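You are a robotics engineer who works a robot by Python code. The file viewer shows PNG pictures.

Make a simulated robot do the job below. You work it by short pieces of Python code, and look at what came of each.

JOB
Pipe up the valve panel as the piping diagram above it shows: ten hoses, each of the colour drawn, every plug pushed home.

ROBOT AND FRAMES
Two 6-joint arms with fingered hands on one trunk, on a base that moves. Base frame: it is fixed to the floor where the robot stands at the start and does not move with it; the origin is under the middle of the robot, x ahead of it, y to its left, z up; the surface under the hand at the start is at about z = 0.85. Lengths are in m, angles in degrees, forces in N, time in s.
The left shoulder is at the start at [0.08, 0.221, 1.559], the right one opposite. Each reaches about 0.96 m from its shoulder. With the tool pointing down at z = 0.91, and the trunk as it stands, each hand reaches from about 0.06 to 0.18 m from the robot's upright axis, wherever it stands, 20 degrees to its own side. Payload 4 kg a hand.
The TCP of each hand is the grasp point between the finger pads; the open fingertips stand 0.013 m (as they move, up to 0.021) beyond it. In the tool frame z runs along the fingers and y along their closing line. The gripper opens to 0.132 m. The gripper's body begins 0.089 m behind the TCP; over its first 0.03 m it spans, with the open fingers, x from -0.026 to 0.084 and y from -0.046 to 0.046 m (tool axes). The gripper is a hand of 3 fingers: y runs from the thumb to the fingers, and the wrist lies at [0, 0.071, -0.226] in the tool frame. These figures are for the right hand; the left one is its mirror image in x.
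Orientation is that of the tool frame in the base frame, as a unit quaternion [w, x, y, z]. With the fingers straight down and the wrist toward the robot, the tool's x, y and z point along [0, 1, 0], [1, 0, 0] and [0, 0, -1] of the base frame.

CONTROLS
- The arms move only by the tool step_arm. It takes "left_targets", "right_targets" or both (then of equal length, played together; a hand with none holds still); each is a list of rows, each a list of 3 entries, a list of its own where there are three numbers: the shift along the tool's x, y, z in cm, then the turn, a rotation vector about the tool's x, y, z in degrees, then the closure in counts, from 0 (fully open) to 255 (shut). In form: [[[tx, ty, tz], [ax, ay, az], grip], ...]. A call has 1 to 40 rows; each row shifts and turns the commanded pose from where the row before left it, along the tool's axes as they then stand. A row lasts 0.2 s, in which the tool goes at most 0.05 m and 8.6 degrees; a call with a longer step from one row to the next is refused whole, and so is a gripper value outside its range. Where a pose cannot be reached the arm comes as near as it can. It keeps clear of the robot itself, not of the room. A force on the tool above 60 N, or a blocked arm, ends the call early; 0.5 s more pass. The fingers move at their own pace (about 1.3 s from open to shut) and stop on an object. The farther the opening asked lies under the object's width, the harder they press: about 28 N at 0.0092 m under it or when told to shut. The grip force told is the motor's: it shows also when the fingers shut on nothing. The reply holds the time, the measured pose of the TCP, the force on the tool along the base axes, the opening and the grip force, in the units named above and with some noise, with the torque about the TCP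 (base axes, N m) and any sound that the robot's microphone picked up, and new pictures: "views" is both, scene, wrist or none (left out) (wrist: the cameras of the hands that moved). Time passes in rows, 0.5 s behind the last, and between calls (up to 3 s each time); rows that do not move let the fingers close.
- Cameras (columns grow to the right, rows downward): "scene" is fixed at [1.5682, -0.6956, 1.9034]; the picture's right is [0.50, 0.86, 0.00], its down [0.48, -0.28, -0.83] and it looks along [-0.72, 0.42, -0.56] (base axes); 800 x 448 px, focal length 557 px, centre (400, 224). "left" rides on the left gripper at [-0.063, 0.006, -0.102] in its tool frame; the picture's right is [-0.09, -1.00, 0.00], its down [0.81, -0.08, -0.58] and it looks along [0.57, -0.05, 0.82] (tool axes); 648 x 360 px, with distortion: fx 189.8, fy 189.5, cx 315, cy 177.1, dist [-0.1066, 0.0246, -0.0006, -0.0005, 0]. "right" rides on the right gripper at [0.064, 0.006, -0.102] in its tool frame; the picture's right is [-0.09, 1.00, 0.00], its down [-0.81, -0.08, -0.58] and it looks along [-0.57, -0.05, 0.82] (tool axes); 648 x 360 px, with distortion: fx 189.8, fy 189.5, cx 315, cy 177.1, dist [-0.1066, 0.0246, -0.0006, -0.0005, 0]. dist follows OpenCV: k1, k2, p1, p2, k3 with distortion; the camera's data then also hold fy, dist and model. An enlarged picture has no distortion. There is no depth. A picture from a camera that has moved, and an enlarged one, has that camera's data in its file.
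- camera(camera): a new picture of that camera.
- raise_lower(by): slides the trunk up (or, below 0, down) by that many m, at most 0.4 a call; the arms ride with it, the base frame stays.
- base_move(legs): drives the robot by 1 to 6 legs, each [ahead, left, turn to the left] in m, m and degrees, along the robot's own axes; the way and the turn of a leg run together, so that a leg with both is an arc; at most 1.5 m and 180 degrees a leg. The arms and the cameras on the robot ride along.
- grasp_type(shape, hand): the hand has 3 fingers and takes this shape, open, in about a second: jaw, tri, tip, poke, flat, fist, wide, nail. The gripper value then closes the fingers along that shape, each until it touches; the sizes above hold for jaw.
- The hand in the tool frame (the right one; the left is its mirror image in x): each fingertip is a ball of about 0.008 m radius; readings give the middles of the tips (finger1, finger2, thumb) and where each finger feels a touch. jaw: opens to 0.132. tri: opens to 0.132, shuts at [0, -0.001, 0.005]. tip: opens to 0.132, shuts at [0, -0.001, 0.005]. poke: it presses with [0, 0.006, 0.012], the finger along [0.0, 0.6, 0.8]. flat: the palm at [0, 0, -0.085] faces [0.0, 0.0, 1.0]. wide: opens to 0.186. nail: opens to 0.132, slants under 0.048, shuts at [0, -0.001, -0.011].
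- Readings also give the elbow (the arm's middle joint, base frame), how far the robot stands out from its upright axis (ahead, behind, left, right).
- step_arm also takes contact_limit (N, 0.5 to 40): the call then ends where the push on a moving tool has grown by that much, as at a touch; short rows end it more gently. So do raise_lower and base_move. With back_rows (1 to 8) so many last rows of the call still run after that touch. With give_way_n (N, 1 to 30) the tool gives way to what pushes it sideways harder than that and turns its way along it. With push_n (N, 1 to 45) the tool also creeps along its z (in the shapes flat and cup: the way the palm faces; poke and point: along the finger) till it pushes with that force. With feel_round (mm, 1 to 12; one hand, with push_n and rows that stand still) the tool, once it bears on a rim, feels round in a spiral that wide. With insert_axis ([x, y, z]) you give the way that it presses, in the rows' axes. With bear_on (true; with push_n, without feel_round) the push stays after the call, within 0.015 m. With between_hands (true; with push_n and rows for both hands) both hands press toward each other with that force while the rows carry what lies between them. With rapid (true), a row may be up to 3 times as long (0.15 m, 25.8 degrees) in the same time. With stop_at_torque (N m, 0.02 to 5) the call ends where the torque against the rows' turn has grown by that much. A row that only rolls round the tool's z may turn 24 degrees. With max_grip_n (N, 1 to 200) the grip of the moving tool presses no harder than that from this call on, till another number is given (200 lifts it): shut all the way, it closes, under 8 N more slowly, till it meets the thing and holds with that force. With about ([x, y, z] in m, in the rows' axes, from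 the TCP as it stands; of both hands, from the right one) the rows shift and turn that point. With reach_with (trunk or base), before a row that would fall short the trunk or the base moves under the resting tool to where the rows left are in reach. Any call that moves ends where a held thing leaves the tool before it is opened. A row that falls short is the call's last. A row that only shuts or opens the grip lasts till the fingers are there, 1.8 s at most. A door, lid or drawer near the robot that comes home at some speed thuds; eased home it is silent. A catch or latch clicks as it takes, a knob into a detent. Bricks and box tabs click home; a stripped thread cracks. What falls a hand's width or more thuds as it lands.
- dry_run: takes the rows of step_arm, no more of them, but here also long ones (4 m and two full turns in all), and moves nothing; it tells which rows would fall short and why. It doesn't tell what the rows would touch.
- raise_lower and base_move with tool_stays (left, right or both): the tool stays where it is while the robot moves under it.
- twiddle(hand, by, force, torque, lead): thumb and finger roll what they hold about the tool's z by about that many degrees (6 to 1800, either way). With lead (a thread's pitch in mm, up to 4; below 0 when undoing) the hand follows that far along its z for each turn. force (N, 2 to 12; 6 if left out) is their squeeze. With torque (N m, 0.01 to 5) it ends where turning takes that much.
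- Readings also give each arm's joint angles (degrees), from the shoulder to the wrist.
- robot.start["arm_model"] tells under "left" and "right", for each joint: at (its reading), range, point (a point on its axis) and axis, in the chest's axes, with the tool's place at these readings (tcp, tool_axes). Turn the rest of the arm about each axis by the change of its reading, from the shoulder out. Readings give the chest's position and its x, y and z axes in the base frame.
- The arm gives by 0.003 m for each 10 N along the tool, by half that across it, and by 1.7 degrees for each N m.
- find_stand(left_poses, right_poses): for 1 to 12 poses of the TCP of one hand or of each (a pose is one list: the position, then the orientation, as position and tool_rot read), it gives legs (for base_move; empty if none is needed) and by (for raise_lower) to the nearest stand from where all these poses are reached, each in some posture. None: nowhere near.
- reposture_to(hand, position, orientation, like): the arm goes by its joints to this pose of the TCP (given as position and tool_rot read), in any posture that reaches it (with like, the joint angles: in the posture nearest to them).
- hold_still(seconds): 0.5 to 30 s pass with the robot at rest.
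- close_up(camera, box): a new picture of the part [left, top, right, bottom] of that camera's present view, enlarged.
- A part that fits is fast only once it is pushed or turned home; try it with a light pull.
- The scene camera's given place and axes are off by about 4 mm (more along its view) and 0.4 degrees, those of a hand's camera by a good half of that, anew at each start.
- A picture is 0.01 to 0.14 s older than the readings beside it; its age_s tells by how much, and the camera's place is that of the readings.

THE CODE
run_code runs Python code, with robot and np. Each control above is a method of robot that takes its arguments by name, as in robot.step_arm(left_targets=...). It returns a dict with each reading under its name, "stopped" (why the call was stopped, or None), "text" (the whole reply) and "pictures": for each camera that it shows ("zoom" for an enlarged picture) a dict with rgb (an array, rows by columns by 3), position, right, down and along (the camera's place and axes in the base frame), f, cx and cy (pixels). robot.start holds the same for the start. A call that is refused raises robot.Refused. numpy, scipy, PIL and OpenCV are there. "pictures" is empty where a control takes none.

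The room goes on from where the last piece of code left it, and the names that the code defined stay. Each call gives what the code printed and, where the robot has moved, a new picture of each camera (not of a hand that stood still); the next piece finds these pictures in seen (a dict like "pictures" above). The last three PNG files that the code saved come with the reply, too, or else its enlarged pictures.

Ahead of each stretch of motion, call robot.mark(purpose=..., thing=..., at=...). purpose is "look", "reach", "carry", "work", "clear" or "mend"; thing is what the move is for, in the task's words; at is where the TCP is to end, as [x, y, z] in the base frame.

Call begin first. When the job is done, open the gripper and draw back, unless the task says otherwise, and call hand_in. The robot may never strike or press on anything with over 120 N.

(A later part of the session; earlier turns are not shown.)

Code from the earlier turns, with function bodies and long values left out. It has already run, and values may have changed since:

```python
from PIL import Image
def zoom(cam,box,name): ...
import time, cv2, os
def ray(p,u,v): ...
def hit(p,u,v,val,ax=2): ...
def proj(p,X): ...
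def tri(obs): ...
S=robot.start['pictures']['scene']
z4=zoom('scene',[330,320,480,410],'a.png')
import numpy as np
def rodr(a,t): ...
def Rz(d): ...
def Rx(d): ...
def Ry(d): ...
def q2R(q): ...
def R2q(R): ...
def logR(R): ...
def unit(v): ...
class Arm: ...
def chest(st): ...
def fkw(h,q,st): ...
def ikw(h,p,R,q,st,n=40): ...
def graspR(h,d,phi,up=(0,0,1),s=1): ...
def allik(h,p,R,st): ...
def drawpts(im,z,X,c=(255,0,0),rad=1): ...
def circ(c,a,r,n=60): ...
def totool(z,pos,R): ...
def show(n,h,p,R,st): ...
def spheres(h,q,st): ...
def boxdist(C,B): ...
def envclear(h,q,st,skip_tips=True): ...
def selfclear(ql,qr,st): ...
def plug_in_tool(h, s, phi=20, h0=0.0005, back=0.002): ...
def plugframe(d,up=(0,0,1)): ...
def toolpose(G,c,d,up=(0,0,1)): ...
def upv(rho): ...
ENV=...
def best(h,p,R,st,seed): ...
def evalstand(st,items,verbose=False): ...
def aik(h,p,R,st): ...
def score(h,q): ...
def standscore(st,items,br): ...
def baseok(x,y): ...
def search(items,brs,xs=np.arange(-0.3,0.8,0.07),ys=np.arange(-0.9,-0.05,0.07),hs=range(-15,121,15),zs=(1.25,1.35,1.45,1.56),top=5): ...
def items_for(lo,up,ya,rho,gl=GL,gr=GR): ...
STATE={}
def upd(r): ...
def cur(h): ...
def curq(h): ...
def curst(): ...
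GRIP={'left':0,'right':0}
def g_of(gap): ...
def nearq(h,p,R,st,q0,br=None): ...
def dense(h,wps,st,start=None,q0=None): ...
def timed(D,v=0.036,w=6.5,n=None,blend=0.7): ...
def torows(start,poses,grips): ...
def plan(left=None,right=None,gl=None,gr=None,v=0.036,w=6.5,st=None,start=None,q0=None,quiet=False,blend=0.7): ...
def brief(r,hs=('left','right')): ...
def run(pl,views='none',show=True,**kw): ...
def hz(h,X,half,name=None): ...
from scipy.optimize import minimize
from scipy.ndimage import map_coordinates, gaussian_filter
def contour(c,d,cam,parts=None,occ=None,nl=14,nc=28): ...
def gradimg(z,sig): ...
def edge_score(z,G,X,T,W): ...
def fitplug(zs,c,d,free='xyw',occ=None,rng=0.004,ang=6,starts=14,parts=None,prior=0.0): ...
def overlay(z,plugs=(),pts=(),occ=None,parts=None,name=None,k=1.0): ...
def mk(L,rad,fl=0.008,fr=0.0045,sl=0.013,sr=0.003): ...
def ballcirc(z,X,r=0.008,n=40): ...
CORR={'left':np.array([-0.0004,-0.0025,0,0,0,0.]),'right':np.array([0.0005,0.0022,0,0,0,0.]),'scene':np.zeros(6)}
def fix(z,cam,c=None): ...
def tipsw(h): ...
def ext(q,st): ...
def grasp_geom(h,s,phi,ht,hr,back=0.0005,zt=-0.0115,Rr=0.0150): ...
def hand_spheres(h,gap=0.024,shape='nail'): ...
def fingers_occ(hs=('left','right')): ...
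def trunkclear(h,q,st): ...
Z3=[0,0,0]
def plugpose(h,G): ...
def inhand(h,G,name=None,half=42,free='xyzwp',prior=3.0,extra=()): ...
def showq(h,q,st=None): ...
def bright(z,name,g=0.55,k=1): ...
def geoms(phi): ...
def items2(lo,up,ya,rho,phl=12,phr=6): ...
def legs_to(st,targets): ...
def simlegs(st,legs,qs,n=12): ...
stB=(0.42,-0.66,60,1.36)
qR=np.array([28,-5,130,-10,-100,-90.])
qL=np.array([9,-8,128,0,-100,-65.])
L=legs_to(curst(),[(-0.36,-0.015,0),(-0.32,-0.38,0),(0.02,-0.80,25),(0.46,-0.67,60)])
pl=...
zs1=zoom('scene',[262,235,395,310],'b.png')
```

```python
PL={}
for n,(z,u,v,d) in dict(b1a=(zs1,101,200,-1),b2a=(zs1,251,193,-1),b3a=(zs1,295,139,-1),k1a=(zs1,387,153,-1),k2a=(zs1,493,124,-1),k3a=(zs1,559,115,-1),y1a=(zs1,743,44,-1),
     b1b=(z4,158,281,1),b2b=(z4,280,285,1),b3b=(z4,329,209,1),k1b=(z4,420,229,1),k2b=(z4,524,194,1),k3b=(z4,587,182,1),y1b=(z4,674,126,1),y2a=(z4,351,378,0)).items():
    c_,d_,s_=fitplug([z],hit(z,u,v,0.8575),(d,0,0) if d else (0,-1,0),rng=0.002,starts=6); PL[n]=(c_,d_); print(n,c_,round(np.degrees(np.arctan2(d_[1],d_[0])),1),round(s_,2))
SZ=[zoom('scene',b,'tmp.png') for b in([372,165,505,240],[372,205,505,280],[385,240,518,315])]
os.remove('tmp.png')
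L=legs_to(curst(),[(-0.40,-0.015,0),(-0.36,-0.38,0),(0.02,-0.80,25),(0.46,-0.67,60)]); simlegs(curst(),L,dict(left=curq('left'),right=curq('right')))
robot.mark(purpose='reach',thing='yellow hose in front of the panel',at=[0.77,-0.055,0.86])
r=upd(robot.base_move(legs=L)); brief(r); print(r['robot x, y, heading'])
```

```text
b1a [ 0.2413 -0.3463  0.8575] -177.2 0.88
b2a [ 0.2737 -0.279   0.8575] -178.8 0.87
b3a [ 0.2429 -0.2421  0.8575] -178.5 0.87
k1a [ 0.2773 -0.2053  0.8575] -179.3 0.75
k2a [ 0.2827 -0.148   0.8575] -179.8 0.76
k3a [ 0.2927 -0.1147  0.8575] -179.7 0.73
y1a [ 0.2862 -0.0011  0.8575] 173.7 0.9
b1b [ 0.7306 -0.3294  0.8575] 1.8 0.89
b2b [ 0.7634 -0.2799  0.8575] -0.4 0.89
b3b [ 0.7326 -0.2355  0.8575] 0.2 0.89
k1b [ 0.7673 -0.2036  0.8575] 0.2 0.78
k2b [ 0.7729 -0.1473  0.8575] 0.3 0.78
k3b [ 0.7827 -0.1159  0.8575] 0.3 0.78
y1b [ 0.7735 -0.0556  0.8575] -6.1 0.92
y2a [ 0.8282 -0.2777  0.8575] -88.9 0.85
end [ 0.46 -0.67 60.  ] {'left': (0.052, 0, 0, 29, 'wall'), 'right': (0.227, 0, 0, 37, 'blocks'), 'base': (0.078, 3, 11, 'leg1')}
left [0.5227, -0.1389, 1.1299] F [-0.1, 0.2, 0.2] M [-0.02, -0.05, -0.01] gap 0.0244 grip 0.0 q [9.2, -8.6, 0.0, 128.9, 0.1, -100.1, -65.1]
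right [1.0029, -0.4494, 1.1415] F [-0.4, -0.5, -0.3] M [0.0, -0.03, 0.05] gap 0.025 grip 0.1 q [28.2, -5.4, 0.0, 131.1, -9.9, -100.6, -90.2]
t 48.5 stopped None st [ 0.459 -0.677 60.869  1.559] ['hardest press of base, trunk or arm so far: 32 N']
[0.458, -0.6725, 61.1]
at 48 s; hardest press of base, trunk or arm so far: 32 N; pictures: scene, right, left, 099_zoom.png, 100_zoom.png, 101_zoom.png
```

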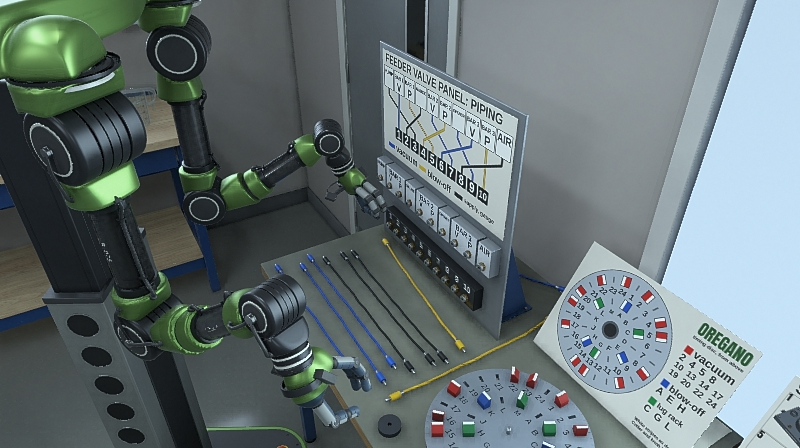

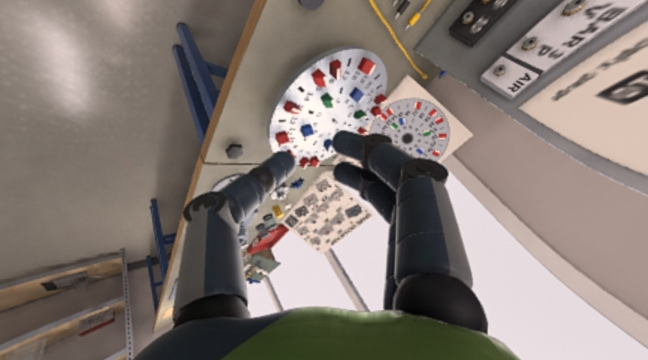

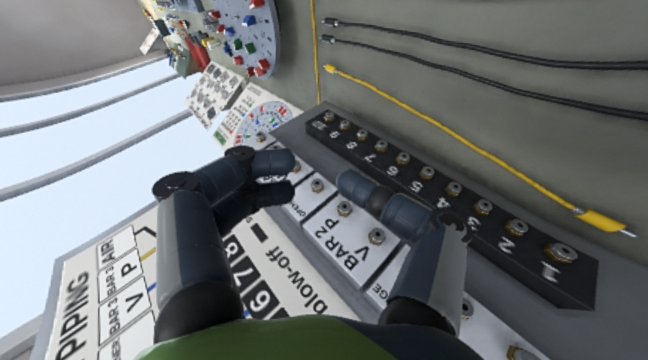

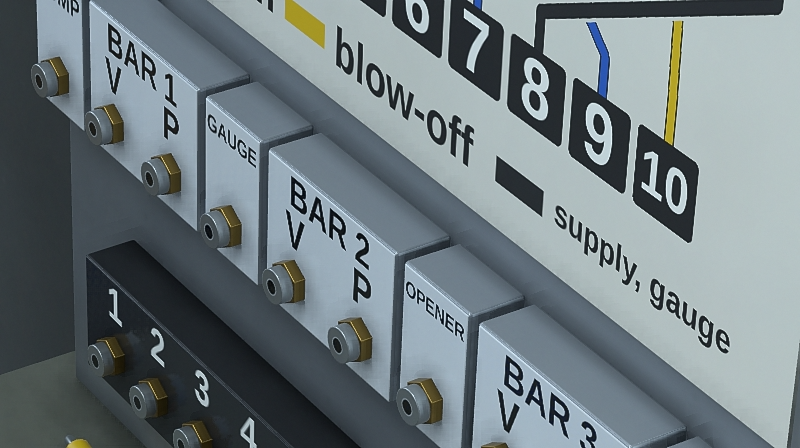

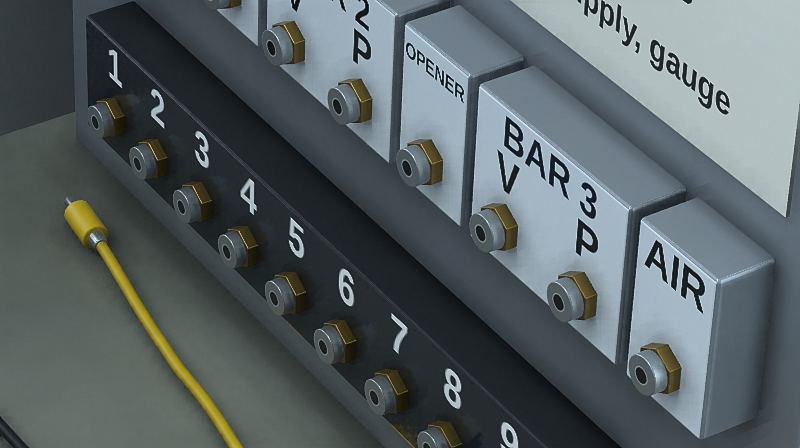

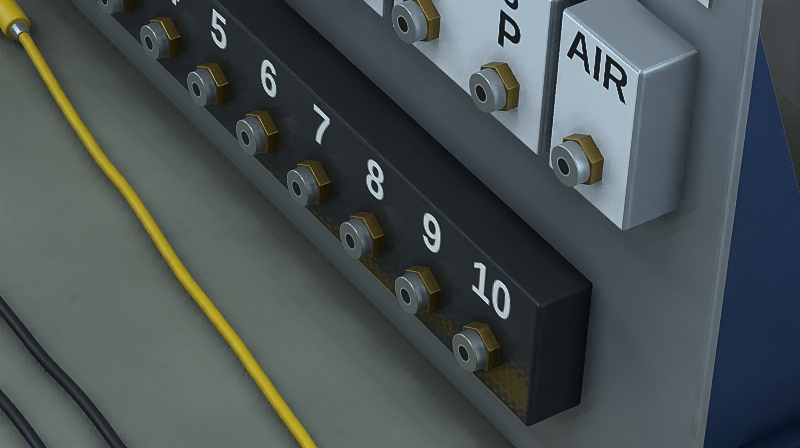

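```python
OBS=[]  # (cam, raw picture data, key, u, v)
def portguess(key):
    i=int(key[1:]); P=PORT[key[0]]; return np.array([P[0]+P[1]*i,P[2]+P[4]*(i-4.5),P[3]])
PORT=dict(U=[0.2505,0.0563,-0.003,1.077,0],L=[0.308,0.0441,-0.003,0.939,0])
def findport(z,X,rng=0.008,rh=0.0029,ro=0.0072):
    sc=z['f']/((X-z['position'])@z['along']); U0=proj(z,X); H,W=z['rgb'].shape[:2]
    if not(10<U0[0]<W-10 and 10<U0[1]<H-10): return None
    g=gaussian_filter(np.sqrt(z['rgb'].astype(float).mean(2)/255),max(0.6,sc*0.00025))
    rings={r_:proj(z,circ(X,(0,1,0),r_,25)[:-1])-U0 for r_ in(rh*0.35,rh*0.75,rh*1.3,ro*0.7,ro*0.88)}
    k=list(rings)
    def sc_(U):
        U=np.atleast_2d(U); v=[map_coordinates(g,[U[:,1,None]+o[None,:,1],U[:,0,None]+o[None,:,0]],order=1,mode='nearest') for o in rings.values()]
        ring=np.hstack(v[2:]); return ring.mean(1)-0.5*(v[0].mean(1)+v[1].mean(1))-1.0*ring.std(1)
    n=int(rng*sc); step=max(1,int(sc*0.0004)); gx,gy=np.meshgrid(np.arange(-n,n+1,step),np.arange(-n,n+1,step)); C=U0+np.c_[gx.ravel(),gy.ravel()]
    s=sc_(C); b=C[s.argmax()]
    r_=minimize(lambda U:-sc_(U)[0],b,method='Nelder-Mead',options=dict(xatol=.05,initial_simplex=np.vstack([b,b+np.eye(2)])))
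    return r_.x,-r_.fun
def ports_in(zraw,cam,keys=None,thr=0.08,name=None,rng=0.008,add=True):
    z=fix(zraw,cam); im=overlay(z); out={}
    for key in keys or [a+str(i) for a in'UL' for i in range(10)]:
        X=portguess(key)
        if (X-z['position'])@z['along']<0.03: continue
        f=findport(z,X,rng)
        if f is None or f[1]<thr: continue
        out[key]=f; o=f[0]-proj(z,X)
        for rr in(0.0029,0.0072):
            for u,v in proj(z,circ(X,(0,1,0),rr,17))+o: cv2.circle(im,(int(u*16),int(v*16)),14,(255,0,0),-1,cv2.LINE_AA,4)
        if add: OBS.append((cam,{a:b for a,b in zraw.items() if a!='rgb'},key,*f[0]))
    if name: Image.fromarray(im).save(name)
    print({k:(np.round(v[0]-proj(z,portguess(k)),1).tolist(),round(float(v[1]),2)) for k,v in out.items()})
    return out
for z in SZ: ports_in(z,'scene',rng=0.005,name='c.png')
zl6=zoom('left',[300,95,470,215],'a.png'); zl7=zoom('left',[430,165,610,285],'b.png')
ports_in(zl6,'left',name='a.png',add=False); ports_in(zl7,'left',name='b.png',add=False);
```

```text
{'U0': ([-4.7, 1.1], 0.2), 'U1': ([-4.8, 1.2], 0.2), 'U2': ([-4.6, 1.6], 0.22), 'U3': ([-4.8, 1.2], 0.28), 'U4': ([-4.9, 0.9], 0.26), 'U5': ([-5.0, 1.0], 0.24), 'U6': ([-5.1, 1.0], 0.24), 'L0': ([-6.6, 1.8], 0.2), 'L1': ([-6.5, 2.1], 0.2)}
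{'U4': ([-5.0, 0.8], 0.26), 'U5': ([-4.9, 1.3], 0.23), 'U6': ([-5.1, 0.9], 0.24), 'U7': ([-5.1, 1.1], 0.24), 'U8': ([-5.1, 1.2], 0.24), 'U9': ([-5.2, 1.1], 0.24), 'L0': ([-6.6, 1.8], 0.19), 'L1': ([-6.6, 2.0], 0.2), 'L2': ([-6.5, 2.0], 0.2), 'L3': ([-6.7, 1.9], 0.21), 'L4': ([-6.6, 2.0], 0.21), 'L5': ([-6.7, 2.0], 0.21), 'L6': ([-6.8, 1.8], 0.21)}
{'U7': ([-5.1, 1.0], 0.24), 'U8': ([-5.1, 1.3], 0.24), 'U9': ([-5.3, 1.2], 0.24), 'L3': ([-6.8, 1.9], 0.2), 'L4': ([-6.7, 2.0], 0.21), 'L5': ([-6.9, 1.8], 0.21), 'L6': ([-6.7, 2.0], 0.21), 'L7': ([-6.8, 1.9], 0.22), 'L8': ([-6.9, 2.0], 0.22), 'L9': ([-7.0, 1.8], 0.23)}
{'U5': ([-9.7, -16.0], 0.34), 'U6': ([-7.0, -12.3], 0.36), 'L3': ([-11.8, -13.6], 0.31), 'L4': ([-9.0, -11.4], 0.26), 'L5': ([-6.5, -9.7], 0.33), 'L6': ([-4.8, -8.2], 0.33), 'L7': ([-3.4, -7.0], 0.33), 'L8': ([-2.3, -6.2], 0.32), 'L9': ([-1.6, -5.4], 0.31)}
{'L0': ([-30.7, -26.2], 0.32), 'L1': ([-20.7, -19.6], 0.3), 'L2': ([-15.4, -15.9], 0.31), 'L3': ([-11.9, -13.3], 0.32), 'L4': ([-8.6, -10.8], 0.33)}
at 48 s; hardest press of base, trunk or arm so far: 32 N; pictures: c.png, a.png, b.png
```

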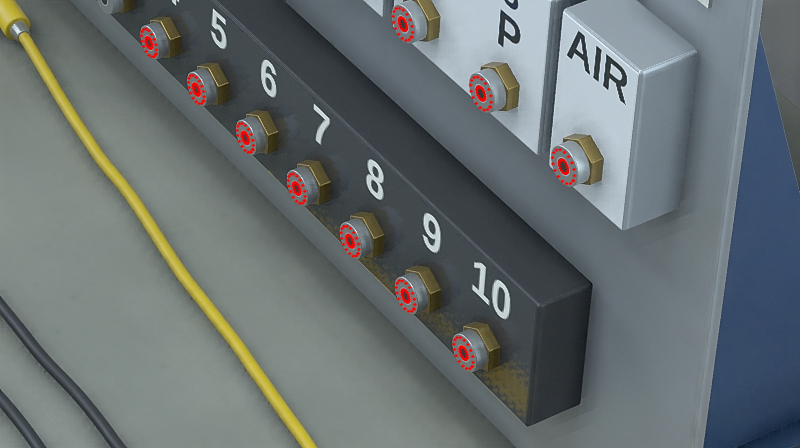

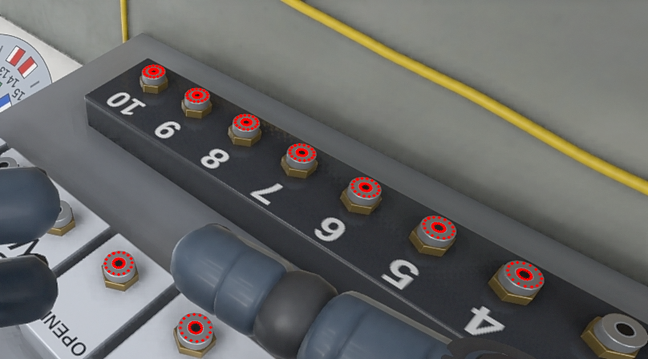

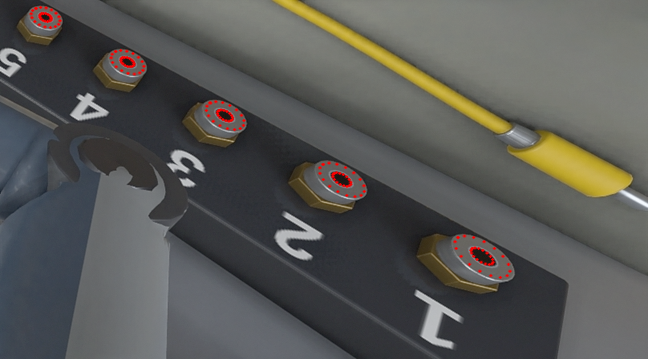

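```python
from scipy.optimize import least_squares
ports_in(zl6,'left'); ports_in(zl7,'left')
CORR0={k:v.copy() for k,v in CORR.items()}
PTS=[]  # (cam, data, world point, u, v): known points
def solve(show=True,fixscene=False):
    cams=['left','right','scene']; views={}
    for cam,z,key,u,v in OBS:
        if cam!='scene': views.setdefault((cam,tuple(np.round(z['position'],4))),len(views))
    x0=np.r_[PORT['U'],PORT['L'],np.concatenate([CORR[c] for c in cams]),np.zeros(6*len(views))]
    def res(x):
        P=dict(U=x[:5],L=x[5:10]); C={c:x[10+6*i:16+6*i] for i,c in enumerate(cams)}; V=x[28:].reshape(-1,6); r=[]; cache={}
        for cam,z,key,u,v in OBS:
            k=id(z) if False else (cam,tuple(np.round(z['position'],4)),z['cx'],z['cy'])
            if k not in cache: cache[k]=fix(z,cam,C[cam]+(V[views[k[:2]]] if cam!='scene' else 0))
            i=int(key[1:]); Q=P[key[0]]; X=np.array([Q[0]+Q[1]*i,Q[2]+Q[4]*(i-4.5),Q[3]])
            r+=list((proj(cache[k],X)-[u,v])/(0.5 if cam=='scene' else 1.2))
        for cam,z,X,u,v,sg in PTS: r+=list((proj(fix(z,cam,C[cam]),X)-[u,v])/sg)
        for c in('left','right'):
            r+=list(C[c][:3]/0.002)+list(C[c][3:]/0.004)
            tip=C[c][:2]+0.118*np.array([C[c][4],-C[c][3]]); r+=list((tip-CORR0[c][:2])/0.0008)
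        r+=list(C['scene'][:3]/[.004,.004,.008])+list(C['scene'][3:]/0.007)
        r+=list((V/[.0003,.0003,.0003,.001,.001,.001]).ravel())
        r+=[(P['U'][4]/P['U'][1]-P['L'][4]/P['L'][1])/0.0005,(P['U'][0]+4.5*P['U'][1]-P['L'][0]-4.5*P['L'][1])/0.005]
        return np.array(r)
    s=least_squares(res,x0,x_scale=1e-3,loss='soft_l1',f_scale=2); x=s.x; sd=np.sqrt(np.diag(np.linalg.inv(s.jac.T@s.jac)))
    PORT['U'],PORT['L']=x[:5].copy(),x[5:10].copy()
    for i,c in enumerate(cams): CORR[c]=x[10+6*i:16+6*i].copy()
    if show:
        print('U',np.round(x[:5],5),'L',np.round(x[5:10],5),'sd mm',(sd[:10]*1e3).round(2),'rms',round(float(np.sqrt((s.fun[:2*len(OBS)]**2).mean())),2))
        for c in cams: print(c,(CORR[c][:3]*1e3).round(1),np.degrees(CORR[c][3:]).round(2))
solve()
def sz(X,half=25,name=None):
    u,v=proj(S,X); z=robot.close_up(camera='scene',box=[int(max(0,u-half*1.78)),int(max(0,v-half)),int(min(800,u+half*1.78)),int(min(448,v+half))])['pictures']['zoom']
    if name: Image.fromarray(z['rgb']).save(name)
    return z
for h,nm in(('left','a.png'),('right','b.png')):
    z=fix(sz(tipsw(h).mean(0),38),'scene'); overlay(z,pts=[ballcirc(z,t,n=24) for t in tipsw(h)],name=nm)
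```

```text
{'U5': ([-9.7, -16.0], 0.34), 'U6': ([-7.0, -12.3], 0.36), 'L3': ([-11.8, -13.6], 0.31), 'L4': ([-9.0, -11.4], 0.26), 'L5': ([-6.5, -9.7], 0.33), 'L6': ([-4.8, -8.2], 0.33), 'L7': ([-3.4, -7.0], 0.33), 'L8': ([-2.3, -6.2], 0.32), 'L9': ([-1.6, -5.4], 0.31)}
{'L0': ([-30.7, -26.2], 0.32), 'L1': ([-20.7, -19.6], 0.3), 'L2': ([-15.4, -15.9], 0.31), 'L3': ([-11.9, -13.3], 0.32), 'L4': ([-8.6, -10.8], 0.33)}
U [ 0.2606  0.056  -0.0027  1.074  -0.0002] L [ 0.3148  0.044  -0.0023  0.934  -0.0001] sd mm [1.98 0.34 2.22 1.39 0.21 1.84 0.26 2.28 1.91 0.16] rms 0.25
left [-0.5 -2.  -0.6] [0.07 0.07 0.1 ]
right [ 0.4  1.8 -0. ] [-0.05  0.01  0.  ]
scene [1.5 2.7 1.1] [-0.12  0.21  0.2 ]
at 48 s; hardest press of base, trunk or arm so far: 32 N; pictures: a.png, b.png
```

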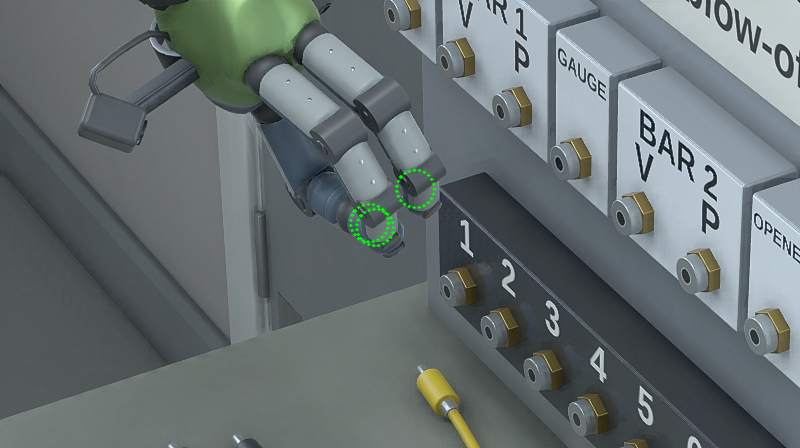

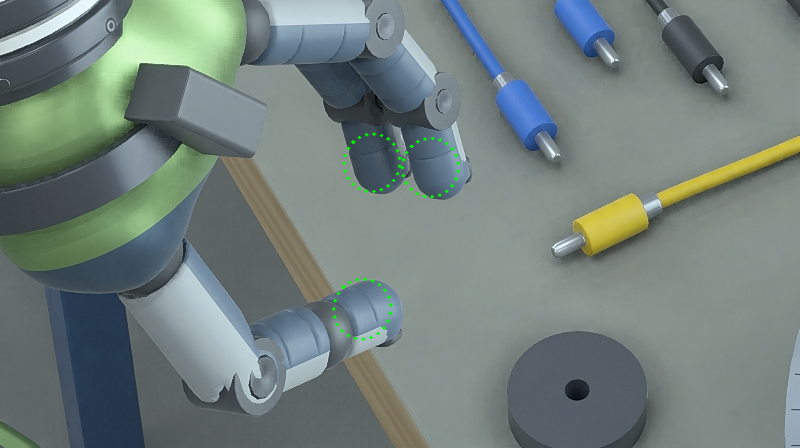

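```python
Sd={a:b for a,b in S.items() if a!='rgb'}
def addpt(X,off_mm):
    z=fix(Sd,'scene'); sc=z['f']/((X-z['position'])@z['along'])*1e-3; U=proj(z,X)+np.array(off_mm)*sc; PTS.append(('scene',Sd,np.array(X),U[0],U[1],0.8*sc))
addpt(tipsw('right').mean(0),(1.8,0.3)); addpt(tipsw('left')[:2].mean(0),(3,4))
X=np.array([0.6735,-0.221,0.937]); U=proj(Sd,X)+np.array([-5,-0.5])*0.4; PTS.append(('scene',Sd,X,U[0],U[1],0.35))
solve()
def refit():
    for n,(c_,d_) in list(PL0.items()):
        U=proj(Sd,c_); PL[n]=(hit(fix(Sd,'scene'),*U,0.8575),d_)
PL0=dict(PL); refit(); print(PL['y1b'],PL['k1b'],PL['k1a'])
def setports():
    for a in'UL':
        for i in range(10):
            X=portguess(a+str(i)); ENV[a+str(i)]=[X[0]-.01,X[0]+.01,X[1],0.016,X[2]-.01,X[2]+.01]
setports()
GL12,GR12=geoms(12); GL6,GR6=geoms(6)
c1,d1=PL['y1b']; p,R=toolpose(GL12,c1,d1)
st=curst(); st2=(*st[:3],1.40)
pl=plan(left=[(p+[-0.01,-0.01,0.045],R,'j')],st=st2,start=dict(left=(cur('left')[0]-[0,0,st[3]-1.40],cur('left')[1])))
print(np.array([t[0] for t in pl['poses']['left']])[::3])
q=aik('left',p,R,st2)[0]; print(q,envclear('left',q,st2),envclear('right',curq('right'),st2))
```

```text
U [ 0.2572  0.0561 -0.0036  1.0772 -0.0001] L [ 0.3114  0.0441 -0.0026  0.9368 -0.0001] sd mm [1.53 0.18 1.   0.93 0.13 1.51 0.14 1.07 1.08 0.1 ] rms 0.26
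left [-0.7 -1.  -4.1] [-0.2   0.03  0.22]
right [ 0.4  1.8 -0. ] [-0.05  0.01 -0.  ]
scene [-1.2  2.5 -1.9] [ 0.01  0.23 -0.01]
(array([ 0.7789, -0.0537,  0.8575]), array([ 0.9943, -0.1065,  0.    ])) (array([ 0.7725, -0.2018,  0.8575]), array([1.    , 0.0032, 0.    ])) (array([ 0.2836, -0.2021,  0.8575]), array([-0.9999, -0.0129,  0.    ]))
left 17 rows {'margin': (15.5, 0, 'J4'), 'env': (-0.005, 13, 17, 'L9'), 'trunk': 0.049, 'jump': 5} end [ -17.   32.   68.  -16.  -69. -130.]
arm-arm (0.291, 16)
[[ 0.5271 -0.1361  0.9686]
 [ 0.5747 -0.1099  0.9418]
 [ 0.6262 -0.0892  0.9188]
 [ 0.676  -0.0756  0.9029]
 [ 0.7238 -0.0677  0.8949]
 [ 0.7661 -0.0648  0.8947]]
[ -17.2425   34.9455   55.2537  -17.0547  -59.9637 -127.0116] (np.float64(0.0105303469410435), 15, 'table') (np.float64(0.16321236233632735), 15, 'table')
at 48 s; hardest press of base, trunk or arm so far: 32 N; pictures: none, as the robot has not moved
```

```python
def via(h,pR,off,t=0.5,st=None,start=None,q0=None):
    st=st or curst(); q0=curq(h) if q0 is None else q0; qb=aik(h,pR[0],pR[1],st)[0]; p_,R_,_,_=fkw(h,q0+(qb-q0)*t,st); return (p_+np.array(off),R_,'j')
robot.mark(purpose='reach',thing='far plug of the yellow hose nearest the panel',at=p.tolist())
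r=upd(robot.raise_lower(by=-0.16)); brief(r)
tgt=(p+[-0.008,-0.008,0.04],R,'j')
pl=plan(left=[via('left',tgt,(0,-0.05,0.025),0.6),tgt],gl=g_of(0.024),blend=2)
assert pl['rep']['left']['env'][0]>0.008
r=run(pl)
zq=fix(hz('left',c1,45),'left'); occ=fingers_occ(('left',)); c2,d2,s2=fitplug([zq],c1,d1,occ=occ,rng=0.006); print(c2,d2,s2,fitplug([zq],c2,d2,'xyzw',occ=occ))
overlay(zq,[(c2,d2)],occ=occ,name='a.png');
```

```text
left [0.5241, -0.1396, 0.9707] F [0.1, 0.0, -0.6] M [0.01, 0.0, 0.02] gap 0.0244 grip 0.1 q [9.2, -8.6, 0.0, 128.9, 0.1, -100.1, -65.0]
right [1.0046, -0.4479, 0.9827] F [0.2, 0.1, -0.2] M [-0.03, 0.0, 0.0] gap 0.025 grip 0.0 q [28.3, -5.3, 0.0, 131.0, -9.9, -100.5, -90.2]
t 50.9 stopped None st [ 0.458 -0.676 60.869  1.399] ['hardest press of base, trunk or arm so far: 32 N']
left 17 rows {'margin': (15.3, 0, 'J4'), 'env': (0.009, 13, 17, 'L9'), 'trunk': 0.047, 'jump': 6} end [ -17.   32.   67.  -16.  -68. -130.]
arm-arm (0.286, 10)
left [0.7718, -0.0638, 0.8888] F [-0.1, 0.2, 0.0] M [-0.02, 0.02, -0.02] gap 0.0236 grip 0.1 q [-17.4, 31.3, 0.0, 68.3, -15.6, -69.0, -129.9]
t 54.7 stopped None st [ 0.46  -0.676 60.874  1.4  ] ['hardest press of base, trunk or arm so far: 32 N']
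[ 0.7813 -0.0579  0.8575] [ 0.9943 -0.1064  0.    ] 0.761073585033023 (array([ 0.7793, -0.0578,  0.8599]), array([ 0.9936, -0.1132,  0.    ]), np.float64(0.7902562724220149))
at 55 s; hardest press of base, trunk or arm so far: 32 N; pictures: scene, right, left, a.png
```

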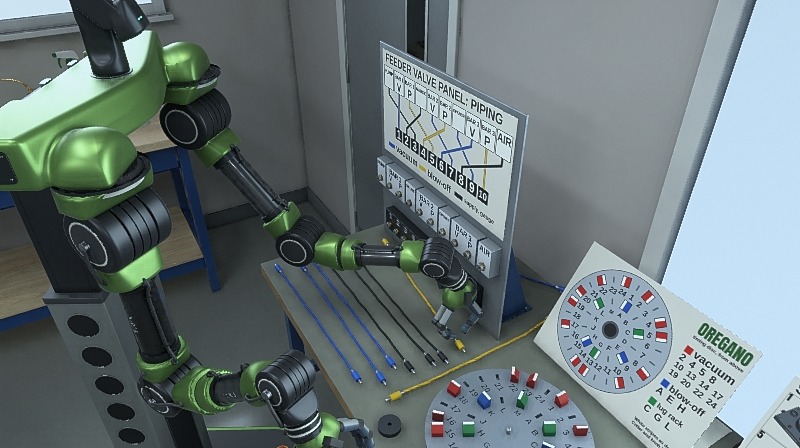

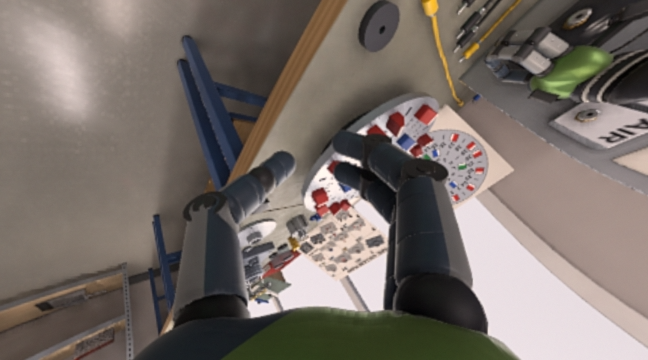

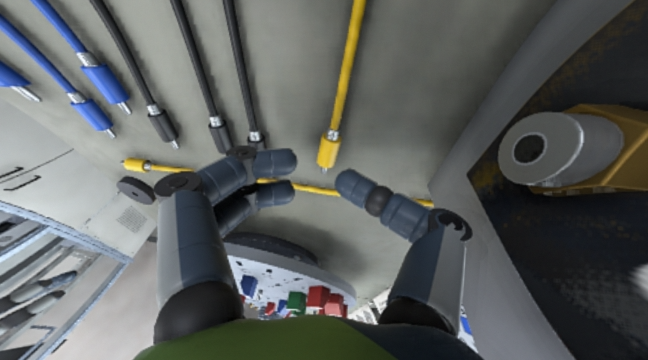

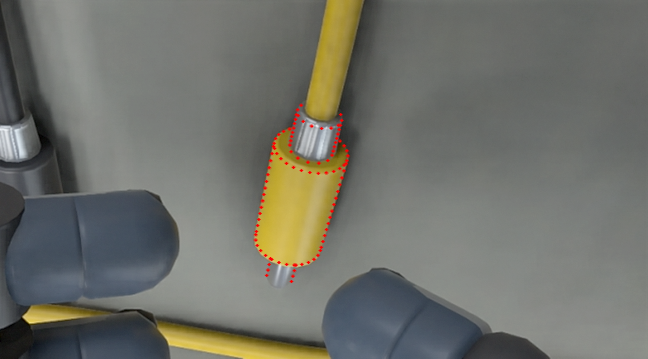

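```python
PLUG=mk(0.0128,0.0075,fl=0.008,fr=0.0044,sl=0.013,sr=0.0028)
zraw=zoom('left',[440,95,620,205],'b.png')
def findport(z,X,rng=0.008,rh=0.0031,ro=0.0078,_f=findport): return _f(z,X,rng,rh,ro)
ports_in(zraw,'left',['L9'],name='b.png'); solve(); refit(); setports()
zq=fix(hz('left',c1,45),'left'); c2,d2,s2=fitplug([zq],c2,d2,occ=occ,rng=0.003); print(c2,d2,s2,fitplug([zq],c2,d2,'xyzw',occ=occ),PL['y1b'])
print(proj(zq,tipsw('left'))); overlay(zq,[(c2,d2)],[ballcirc(zq,t) for t in tipsw('left')],occ=occ,name='a.png');
```

```text
{'L9': ([-62.1, 2.8], 0.32)}
U [ 0.2565  0.0563 -0.0039  1.0768 -0.0001] L [ 0.3106  0.0442 -0.0034  0.9362 -0.0001] sd mm [1.17 0.15 0.89 0.83 0.13 1.1  0.12 0.86 0.89 0.1 ] rms 0.24
left [-0.2 -1.1 -5.8] [-0.11 -0.05  0.23]
right [ 0.4  1.8 -0. ] [-0.05  0.01  0.  ]
scene [ 1.6  2.  -3.3] [-0.02  0.11  0.17]
[ 0.7805 -0.0576  0.8575] [ 0.9934 -0.1145  0.    ] 0.7880034325630336 (array([ 0.7795, -0.0576,  0.8586]), array([ 0.9927, -0.1202,  0.    ]), np.float64(0.794922813296074)) (array([ 0.7795, -0.0553,  0.8575]), array([ 0.9943, -0.1065,  0.    ]))
[[124.5129 225.3099]
 [123.5787 354.2444]
 [383.969  312.341 ]]
at 55 s; hardest press of base, trunk or arm so far: 32 N; pictures: b.png, a.png
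```

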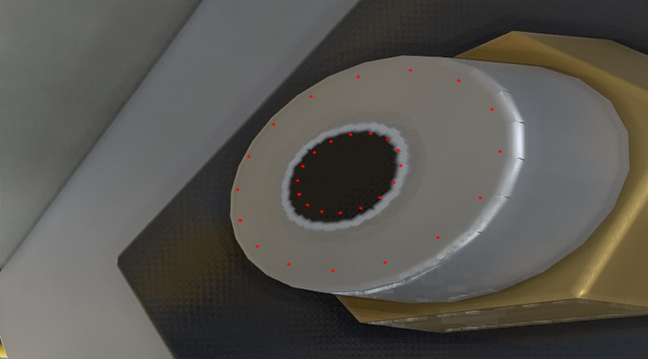

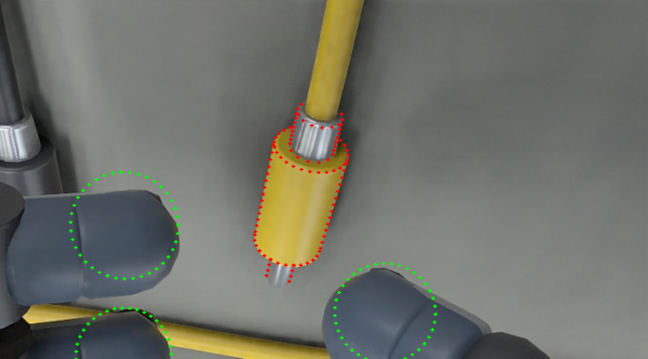

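```python
src6='''
def solve(show=True):
    cams=['left','right','scene']; views={}
    for cam,z,key,u,v in OBS:
        if cam!='scene': views.setdefault((cam,tuple(np.round(z['position'],4))),(len(views),z.get('stand',0)))
    stands=sorted({s for _,s in views.values()}); ref=STAND[0] if STAND[0] in stands else stands[-1]; others=[s for s in stands if s!=ref]; nv=6*len(views)
    x0=np.r_[PORT['U'],PORT['L'],np.concatenate([CORR[c] for c in cams]),np.zeros(nv),np.zeros(3*len(others))]
    groups={}
    for cam,z,key,u,v in OBS: groups.setdefault((cam,tuple(np.round(z['position'],4)),z['cx'],z['cy']),(z,[]))[1].append((key[0]=='U',int(key[1:]),u,v))
    groups={k:(z,np.array(o)) for k,(z,o) in groups.items()}
    def res(x):
        C={c:x[10+6*i:16+6*i] for i,c in enumerate(cams)}; V=x[28:28+nv].reshape(-1,6); O=x[28+nv:].reshape(-1,3); r=[]
        for k,(z,o) in groups.items():
            cam=k[0]; zz=fix(z,cam,C[cam]+(V[views[k[:2]][0]] if cam!='scene' else 0))
            Q=np.where(o[:,:1]>0,x[None,:5],x[None,5:10]); X=np.c_[Q[:,0]+Q[:,1]*o[:,1],Q[:,2]+Q[:,4]*(o[:,1]-4.5),Q[:,3]]
            if cam!='scene' and z.get('stand',0)!=ref:
                a=O[others.index(z.get('stand',0))]; X=X+np.c_[a[0]-a[2]*X[:,1],a[1]+a[2]*(X[:,0]-0.5),0*X[:,0]]
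            sg=0.5 if cam=='scene' else np.maximum(1.0,0.00025*z['f']/((X-zz['position'])@zz['along']))[:,None]
            e=((np.atleast_2d(proj(zz,X))-o[:,2:])/sg).ravel(); r.append(e/(1+(e/3)**2)**0.25)
        n=sum(len(a) for a in r)
        for cam,z,X,u,v,sg in PTS: r.append((proj(fix(z,cam,C[cam]),X)-[u,v])/(3*sg))
        for c in('left','right'):
            r+=[C[c][:3]/0.002,C[c][3:]/0.004,(C[c][:2]+0.118*np.array([C[c][4],-C[c][3]])-CORR0[c][:2])/0.0006]
        r+=[C['scene'][:3]/[.006,.006,.008],C['scene'][3:]/0.008,(V/[.0003,.0003,.0003,.001,.001,.001]).ravel(),(O/[.004,.004,.005]).ravel()]
        r.append([(x[4]/x[1]-x[9]/x[6])/0.0005,(x[0]+4.5*x[1]-x[5]-4.5*x[6])/0.0005,(x[1]-0.056)/3e-5,(x[6]-0.044)/3e-5])
        res.n=n; return np.concatenate(r)
    s=least_squares(res,x0,x_scale=1e-3); x=s.x; sd=np.sqrt(np.diag(np.linalg.inv(s.jac.T@s.jac)))
    PORT['U'],PORT['L']=x[:5].copy(),x[5:10].copy()
    for i,c in enumerate(cams): CORR[c]=x[10+6*i:16+6*i].copy()
    if show:
        print('U',np.round(x[:5],5),'L',np.round(x[5:10],5),'sd mm',(sd[[0,2,3,5,7,8]]*1e3).round(2),'rms',round(float(np.sqrt((s.fun[:res.n]**2).mean())),2),'cost',round(2*s.cost,1))
        print({c:((CORR[c][:3]*1e3).round(1).tolist(),np.degrees(CORR[c][3:]).round(2).tolist()) for c in cams},'stands',np.round(x[28+nv:]*1e3,1))
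    refit(); setports()
'''
open('kin6.py','w').write(src6); exec(src6); STAND=[0]
solve()
zq=fix(hz('left',c1,45),'left'); c2,d2,s2=fitplug([zq],c2,d2,occ=occ,rng=0.003); print(c2,d2,s2,fitplug([zq],c2,d2,'xyzw',occ=occ),PL['y1b'])
print(proj(zq,tipsw('left')),STATE['left_fingertips'])
zrr=fix(zoom('right',[235,115,410,212],'b.png'),'right'); overlay(zrr,pts=[ballcirc(zrr,t) for t in tipsw('right')],name='b.png')
zll=fix(zoom('left',[225,125,400,222],'a.png'),'left'); overlay(zll,pts=[ballcirc(zll,t) for t in tipsw('left')],name='a.png');
```

```text
U [ 0.2592  0.056  -0.0046  1.0747 -0.0002] L [ 0.3131  0.044  -0.0044  0.9347 -0.0002] sd mm [0.93 0.93 0.91 0.91 0.78 0.94] rms 0.26 cost 17.7
{'left': ([-0.4, -1.9, -3.3], [0.11, 0.11, 0.11]), 'right': ([0.4, 1.9, 0.0], [-0.05, 0.01, -0.0]), 'scene': ([1.0, 1.3, 2.0], [-0.14, 0.14, 0.31])} stands []
[ 0.7794 -0.0577  0.8575] [ 0.9936 -0.1127  0.    ] 0.7886179082930975 (array([ 0.7801, -0.0577,  0.8565]), array([ 0.9935, -0.1142,  0.    ]), np.float64(0.7942462647539109)) (array([ 0.7807, -0.0574,  0.8575]), array([ 0.9943, -0.1065,  0.    ]))
[[120.8725 231.086 ]
 [119.7637 362.3894]
 [385.9455 320.3768]] [[-0.0126, 0.02, -0.011], [0.0126, 0.0204, -0.011], [-0.0007, -0.0218, -0.0121]]
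at 55 s; hardest press of base, trunk or arm so far: 32 N; pictures: b.png, a.png
```

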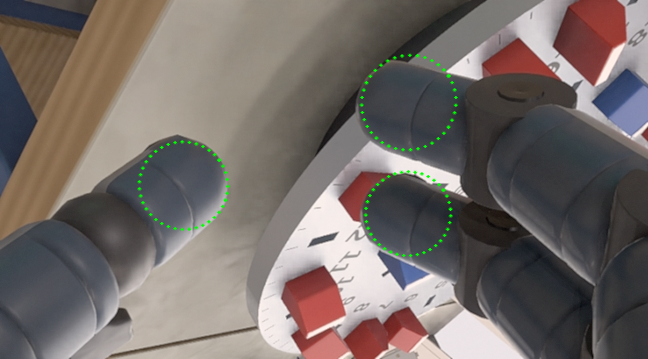

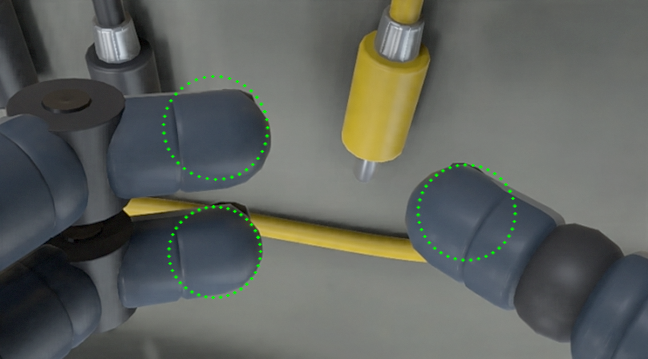

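```python
def hold(h,n=2,g=None,**kw):
    if g is not None: GRIP[h]=g
    r=upd(robot.step_arm(**{h+'_targets':[[Z3,Z3,GRIP[h]]]*n},**kw)); return r
def line(h,r):
    print(h,'t',r['clock'],'F',r.get(h+'_mean force',r[h+'_contact_force']),'M',r[h+'_moment'],'gap',r[h+'_finger_gap'],'grip',r[h+'_grasp_force'],'tips',r[h+'_fingertips'],'touch',r.get(h+'_touch'),'' if not r['stopped'] else r['stopped'][:70],[l for l in r['text'].split('\n') if 'heard' in l or 'leant' in l])
p,R=toolpose(GL12,c2,d2)
pl=plan(left=[(p+[0,0,0.016],R,'l'),(p+[0,0,-0.004],R,'l')],gl=g_of(0.0215),v=0.005,quiet=True)
r=run(pl,contact_limit=2.0,show=False); line('left',r); print(tipsw('left')[:,2])
r=hold('left',4,g_of(0.018),push_n=4); line('left',r); print(tipsw('left')[:,2])
r=hold('left',1,255,push_n=4,max_grip_n=5); line('left',r); print(tipsw('left')[:,2])
c3,d3,za=inhand('left',GL12,'a.png')
robot.mark(purpose='carry',thing='yellow hose plug to port 10',at=[0.709,-0.02,0.935])
p,R=cur('left'); r=run(plan(left=[(p+[0,-0.002,0.03],R,'l')],v=0.008,quiet=True),show=False); line('left',r)
c3,d3,zb=inhand('left',GL12,'b.png')
sz(c3,22,'c.png');
```

```text
left t 57.4 F [0.5, -0.7, 0.8] M [0.03, 0.01, 0.02] gap 0.0209 grip 0.1 tips [[-0.0118, 0.0185, -0.0113], [0.0124, 0.0194, -0.0113], [0.0008, -0.0189, -0.0125]] touch [None, None, [-0.0055, -0.0182, -0.0007]] stopped in row 11 (left hand): the force on the tool changed by as muc []
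[0.8628 0.8679 0.862 ]
left t 58.5 F [-0.5, -0.2, 2.11] M [0.09, -0.01, 0.02] gap 0.0175 grip 0.1 tips [[-0.0121, 0.0164, -0.0107], [0.0117, 0.0169, -0.0111], [-0.0006, -0.0161, -0.014]] touch [None, None, [-0.0054, -0.0142, -0.0026]]  []
[0.8591 0.8645 0.8607]
left t 59.5 F [-0.7, 0.6, 3.0] M [0.02, -0.02, -0.02] gap 0.0119 grip 5.0 tips [[-0.0119, 0.013, -0.0112], [0.0122, 0.0131, -0.0111], [-0.0004, -0.014, -0.0124]] touch [[-0.0103, 0.007, -0.0118], [0.0101, 0.0063, -0.0072], [-0.0012, -0.0082, -0.0094]]  []
[0.8582 0.8631 0.8585]
left plug in tool [ 0.0004 -0.0012 -0.0077] [0.9762 0.0278 0.2153] score 0.79 nominal [ 0.0005 -0.0002 -0.0076] [0.9749 0.0529 0.2161]
left t 61.1 F [0.0, 0.2, -0.5] M [-0.01, -0.04, -0.01] gap 0.0096 grip 3.6 tips [[-0.0119, 0.013, -0.0112], [0.0122, 0.0131, -0.0111], [-0.0001, -0.0144, -0.0123]] touch [[-0.0112, 0.007, -0.011], [0.0106, 0.0074, -0.0056], [-0.0014, -0.0069, -0.01]]  []
left plug in tool [ 0.0012  0.0001 -0.0065] [0.9713 0.0458 0.2334] score 0.69 nominal [ 0.0005 -0.0002 -0.0076] [0.9749 0.0529 0.2161]
at 61 s; hardest press of base, trunk or arm so far: 32 N; pictures: scene, left, a.png, b.png, c.png
```

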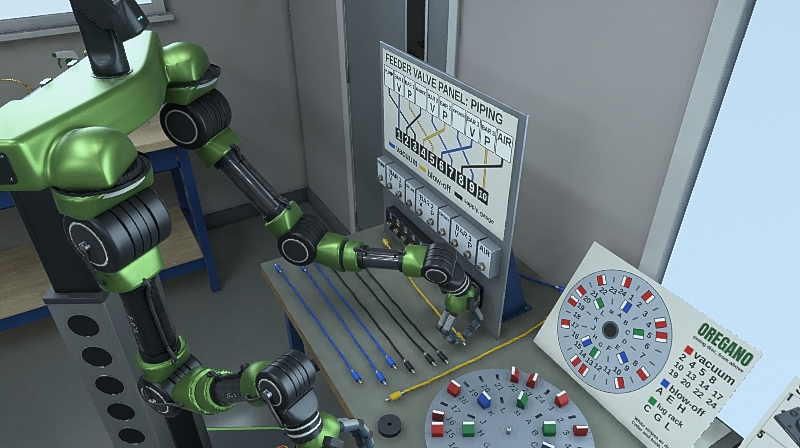

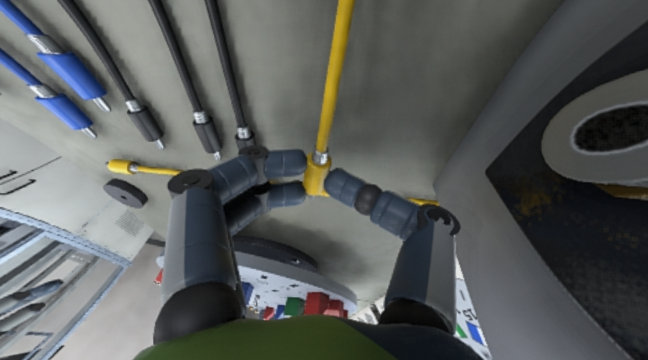

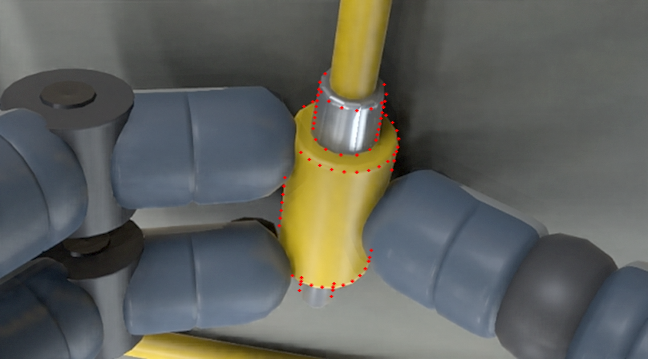

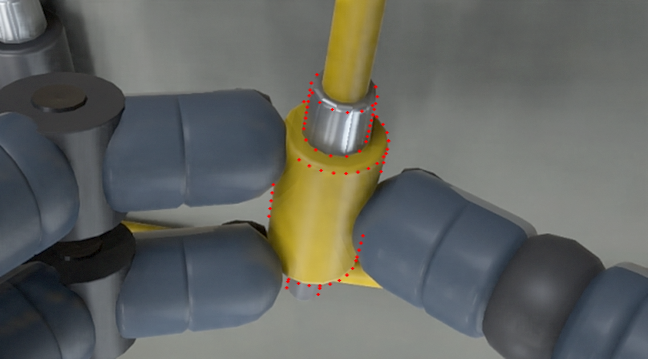

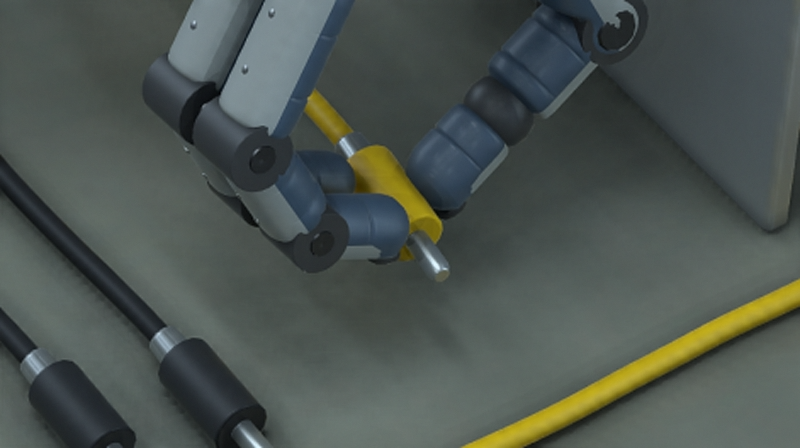

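```python
def check(h,G,name=None,scene=False):
    ex=[fix(sz(plugpose(h,G)[0],20),'scene')] if scene else []
    return inhand(h,G,name,extra=ex,prior=1.0)
for k in range(3):
    r=upd(robot.hold_still(seconds=3)); line('left',r); check('left',GL12,'abc'[k]+'.png')
```

```text
left t 64.1 F [-0.15, -0.15, -0.16] M [0.0, 0.0, 0.05] gap 0.0096 grip 3.9 tips [[-0.0119, 0.013, -0.0112], [0.0122, 0.0131, -0.0111], [-0.0001, -0.0144, -0.0123]] touch [[-0.0111, 0.0074, -0.0117], [0.0111, 0.0071, -0.0051], [-0.0014, -0.0075, -0.0102]]  []
left plug in tool [ 0.0015 -0.     -0.006 ] [0.9734 0.0544 0.2226] score 0.71 nominal [ 0.0005 -0.0002 -0.0076] [0.9749 0.0529 0.2161]
left t 67.1 F [-0.12, 0.08, -0.31] M [0.02, -0.04, -0.01] gap 0.0096 grip 3.4 tips [[-0.0119, 0.013, -0.0112], [0.0122, 0.0131, -0.0111], [-0.0001, -0.0144, -0.0123]] touch [[-0.0104, 0.0064, -0.0109], [0.0109, 0.0062, -0.0064], [-0.0012, -0.0077, -0.0105]]  []
left plug in tool [ 0.0015 -0.     -0.0059] [0.9735 0.0531 0.2223] score 0.7 nominal [ 0.0005 -0.0002 -0.0076] [0.9749 0.0529 0.2161]
left t 70.1 F [-0.18, -0.04, -0.14] M [0.01, -0.02, 0.02] gap 0.0096 grip 3.8 tips [[-0.0119, 0.013, -0.0112], [0.0122, 0.0131, -0.0111], [-0.0001, -0.0144, -0.0123]] touch [[-0.0117, 0.007, -0.0109], [0.0112, 0.0069, -0.0056], [-0.0013, -0.0073, -0.0098]]  []
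left plug in tool [ 0.0015 -0.     -0.0059] [0.9736 0.0548 0.2217] score 0.71 nominal [ 0.0005 -0.0002 -0.0076] [0.9749 0.0529 0.2161]
at 70 s; hardest press of base, trunk or arm so far: 32 N; pictures: scene, a.png, b.png, c.png
```

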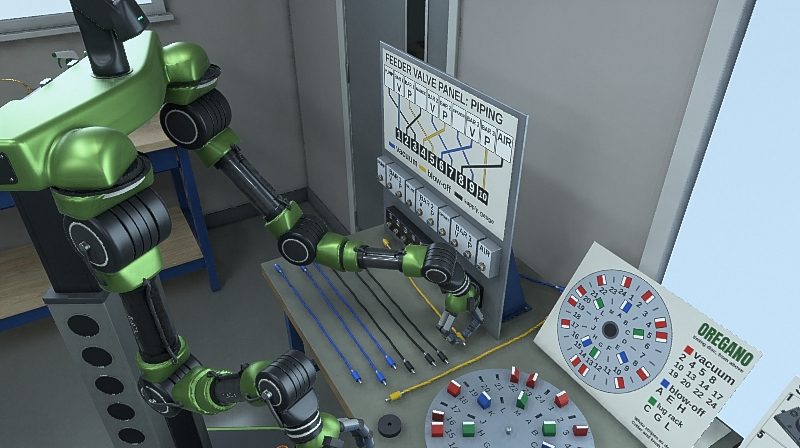

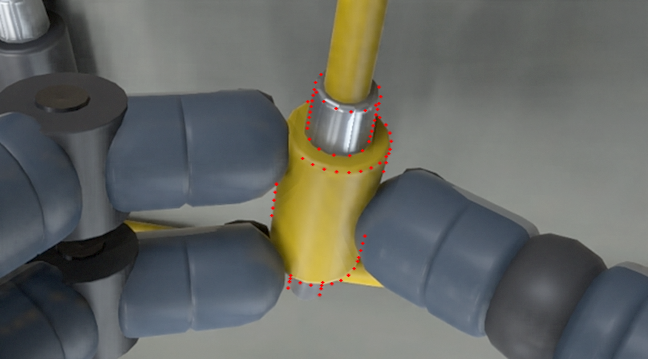

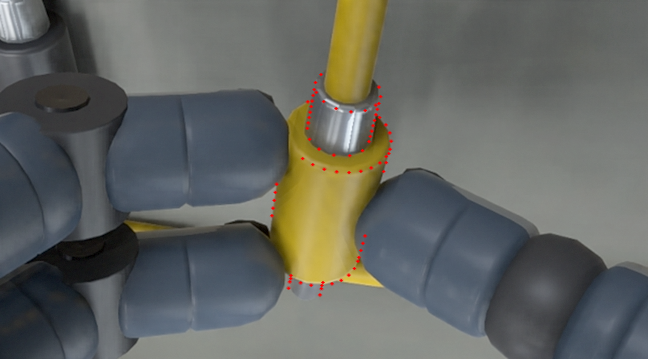

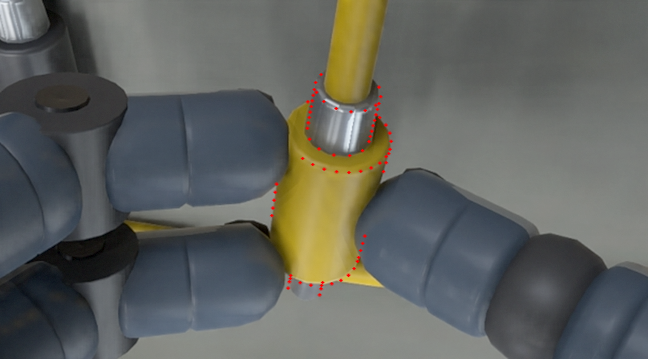

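```python
r=hold('left',3,255,max_grip_n=8); line('left',r); check('left',GL12,'a.png')
r=upd(robot.hold_still(seconds=3)); line('left',r); check('left',GL12,'b.png',scene=True); sz(c3,18,'c.png');
```

```text
left t 70.9 F [-0.1, 0.2, 0.02] M [0.02, -0.04, 0.0] gap 0.0097 grip 4.7 tips [[-0.0118, 0.0141, -0.0095], [0.0115, 0.0132, -0.0106], [0.0001, -0.013, -0.0139]] touch [[-0.0117, 0.0075, -0.0107], [0.0113, 0.0055, -0.0066], [-0.001, -0.0057, -0.012]]  []
left plug in tool [ 0.002   0.0003 -0.0057] [0.9705 0.0596 0.2336] score 0.67 nominal [ 0.0005 -0.0002 -0.0076] [0.9749 0.0529 0.2161]
left t 73.9 F [-0.17, 0.0, -0.1] M [0.0, 0.03, 0.03] gap 0.0001 grip 7.9 tips [[-0.0119, 0.0037, -0.0119], [0.0119, 0.003, -0.0116], [-0.0006, -0.0047, -0.0144]] touch None  []
left plug in tool [ 0.0001  0.0033 -0.0105] [ 0.9855 -0.09    0.1439] score 0.23 nominal [ 0.0005 -0.0002 -0.0076] [0.9749 0.0529 0.2161]
at 74 s; hardest press of base, trunk or arm so far: 32 N; pictures: scene, left, a.png, b.png, c.png
```

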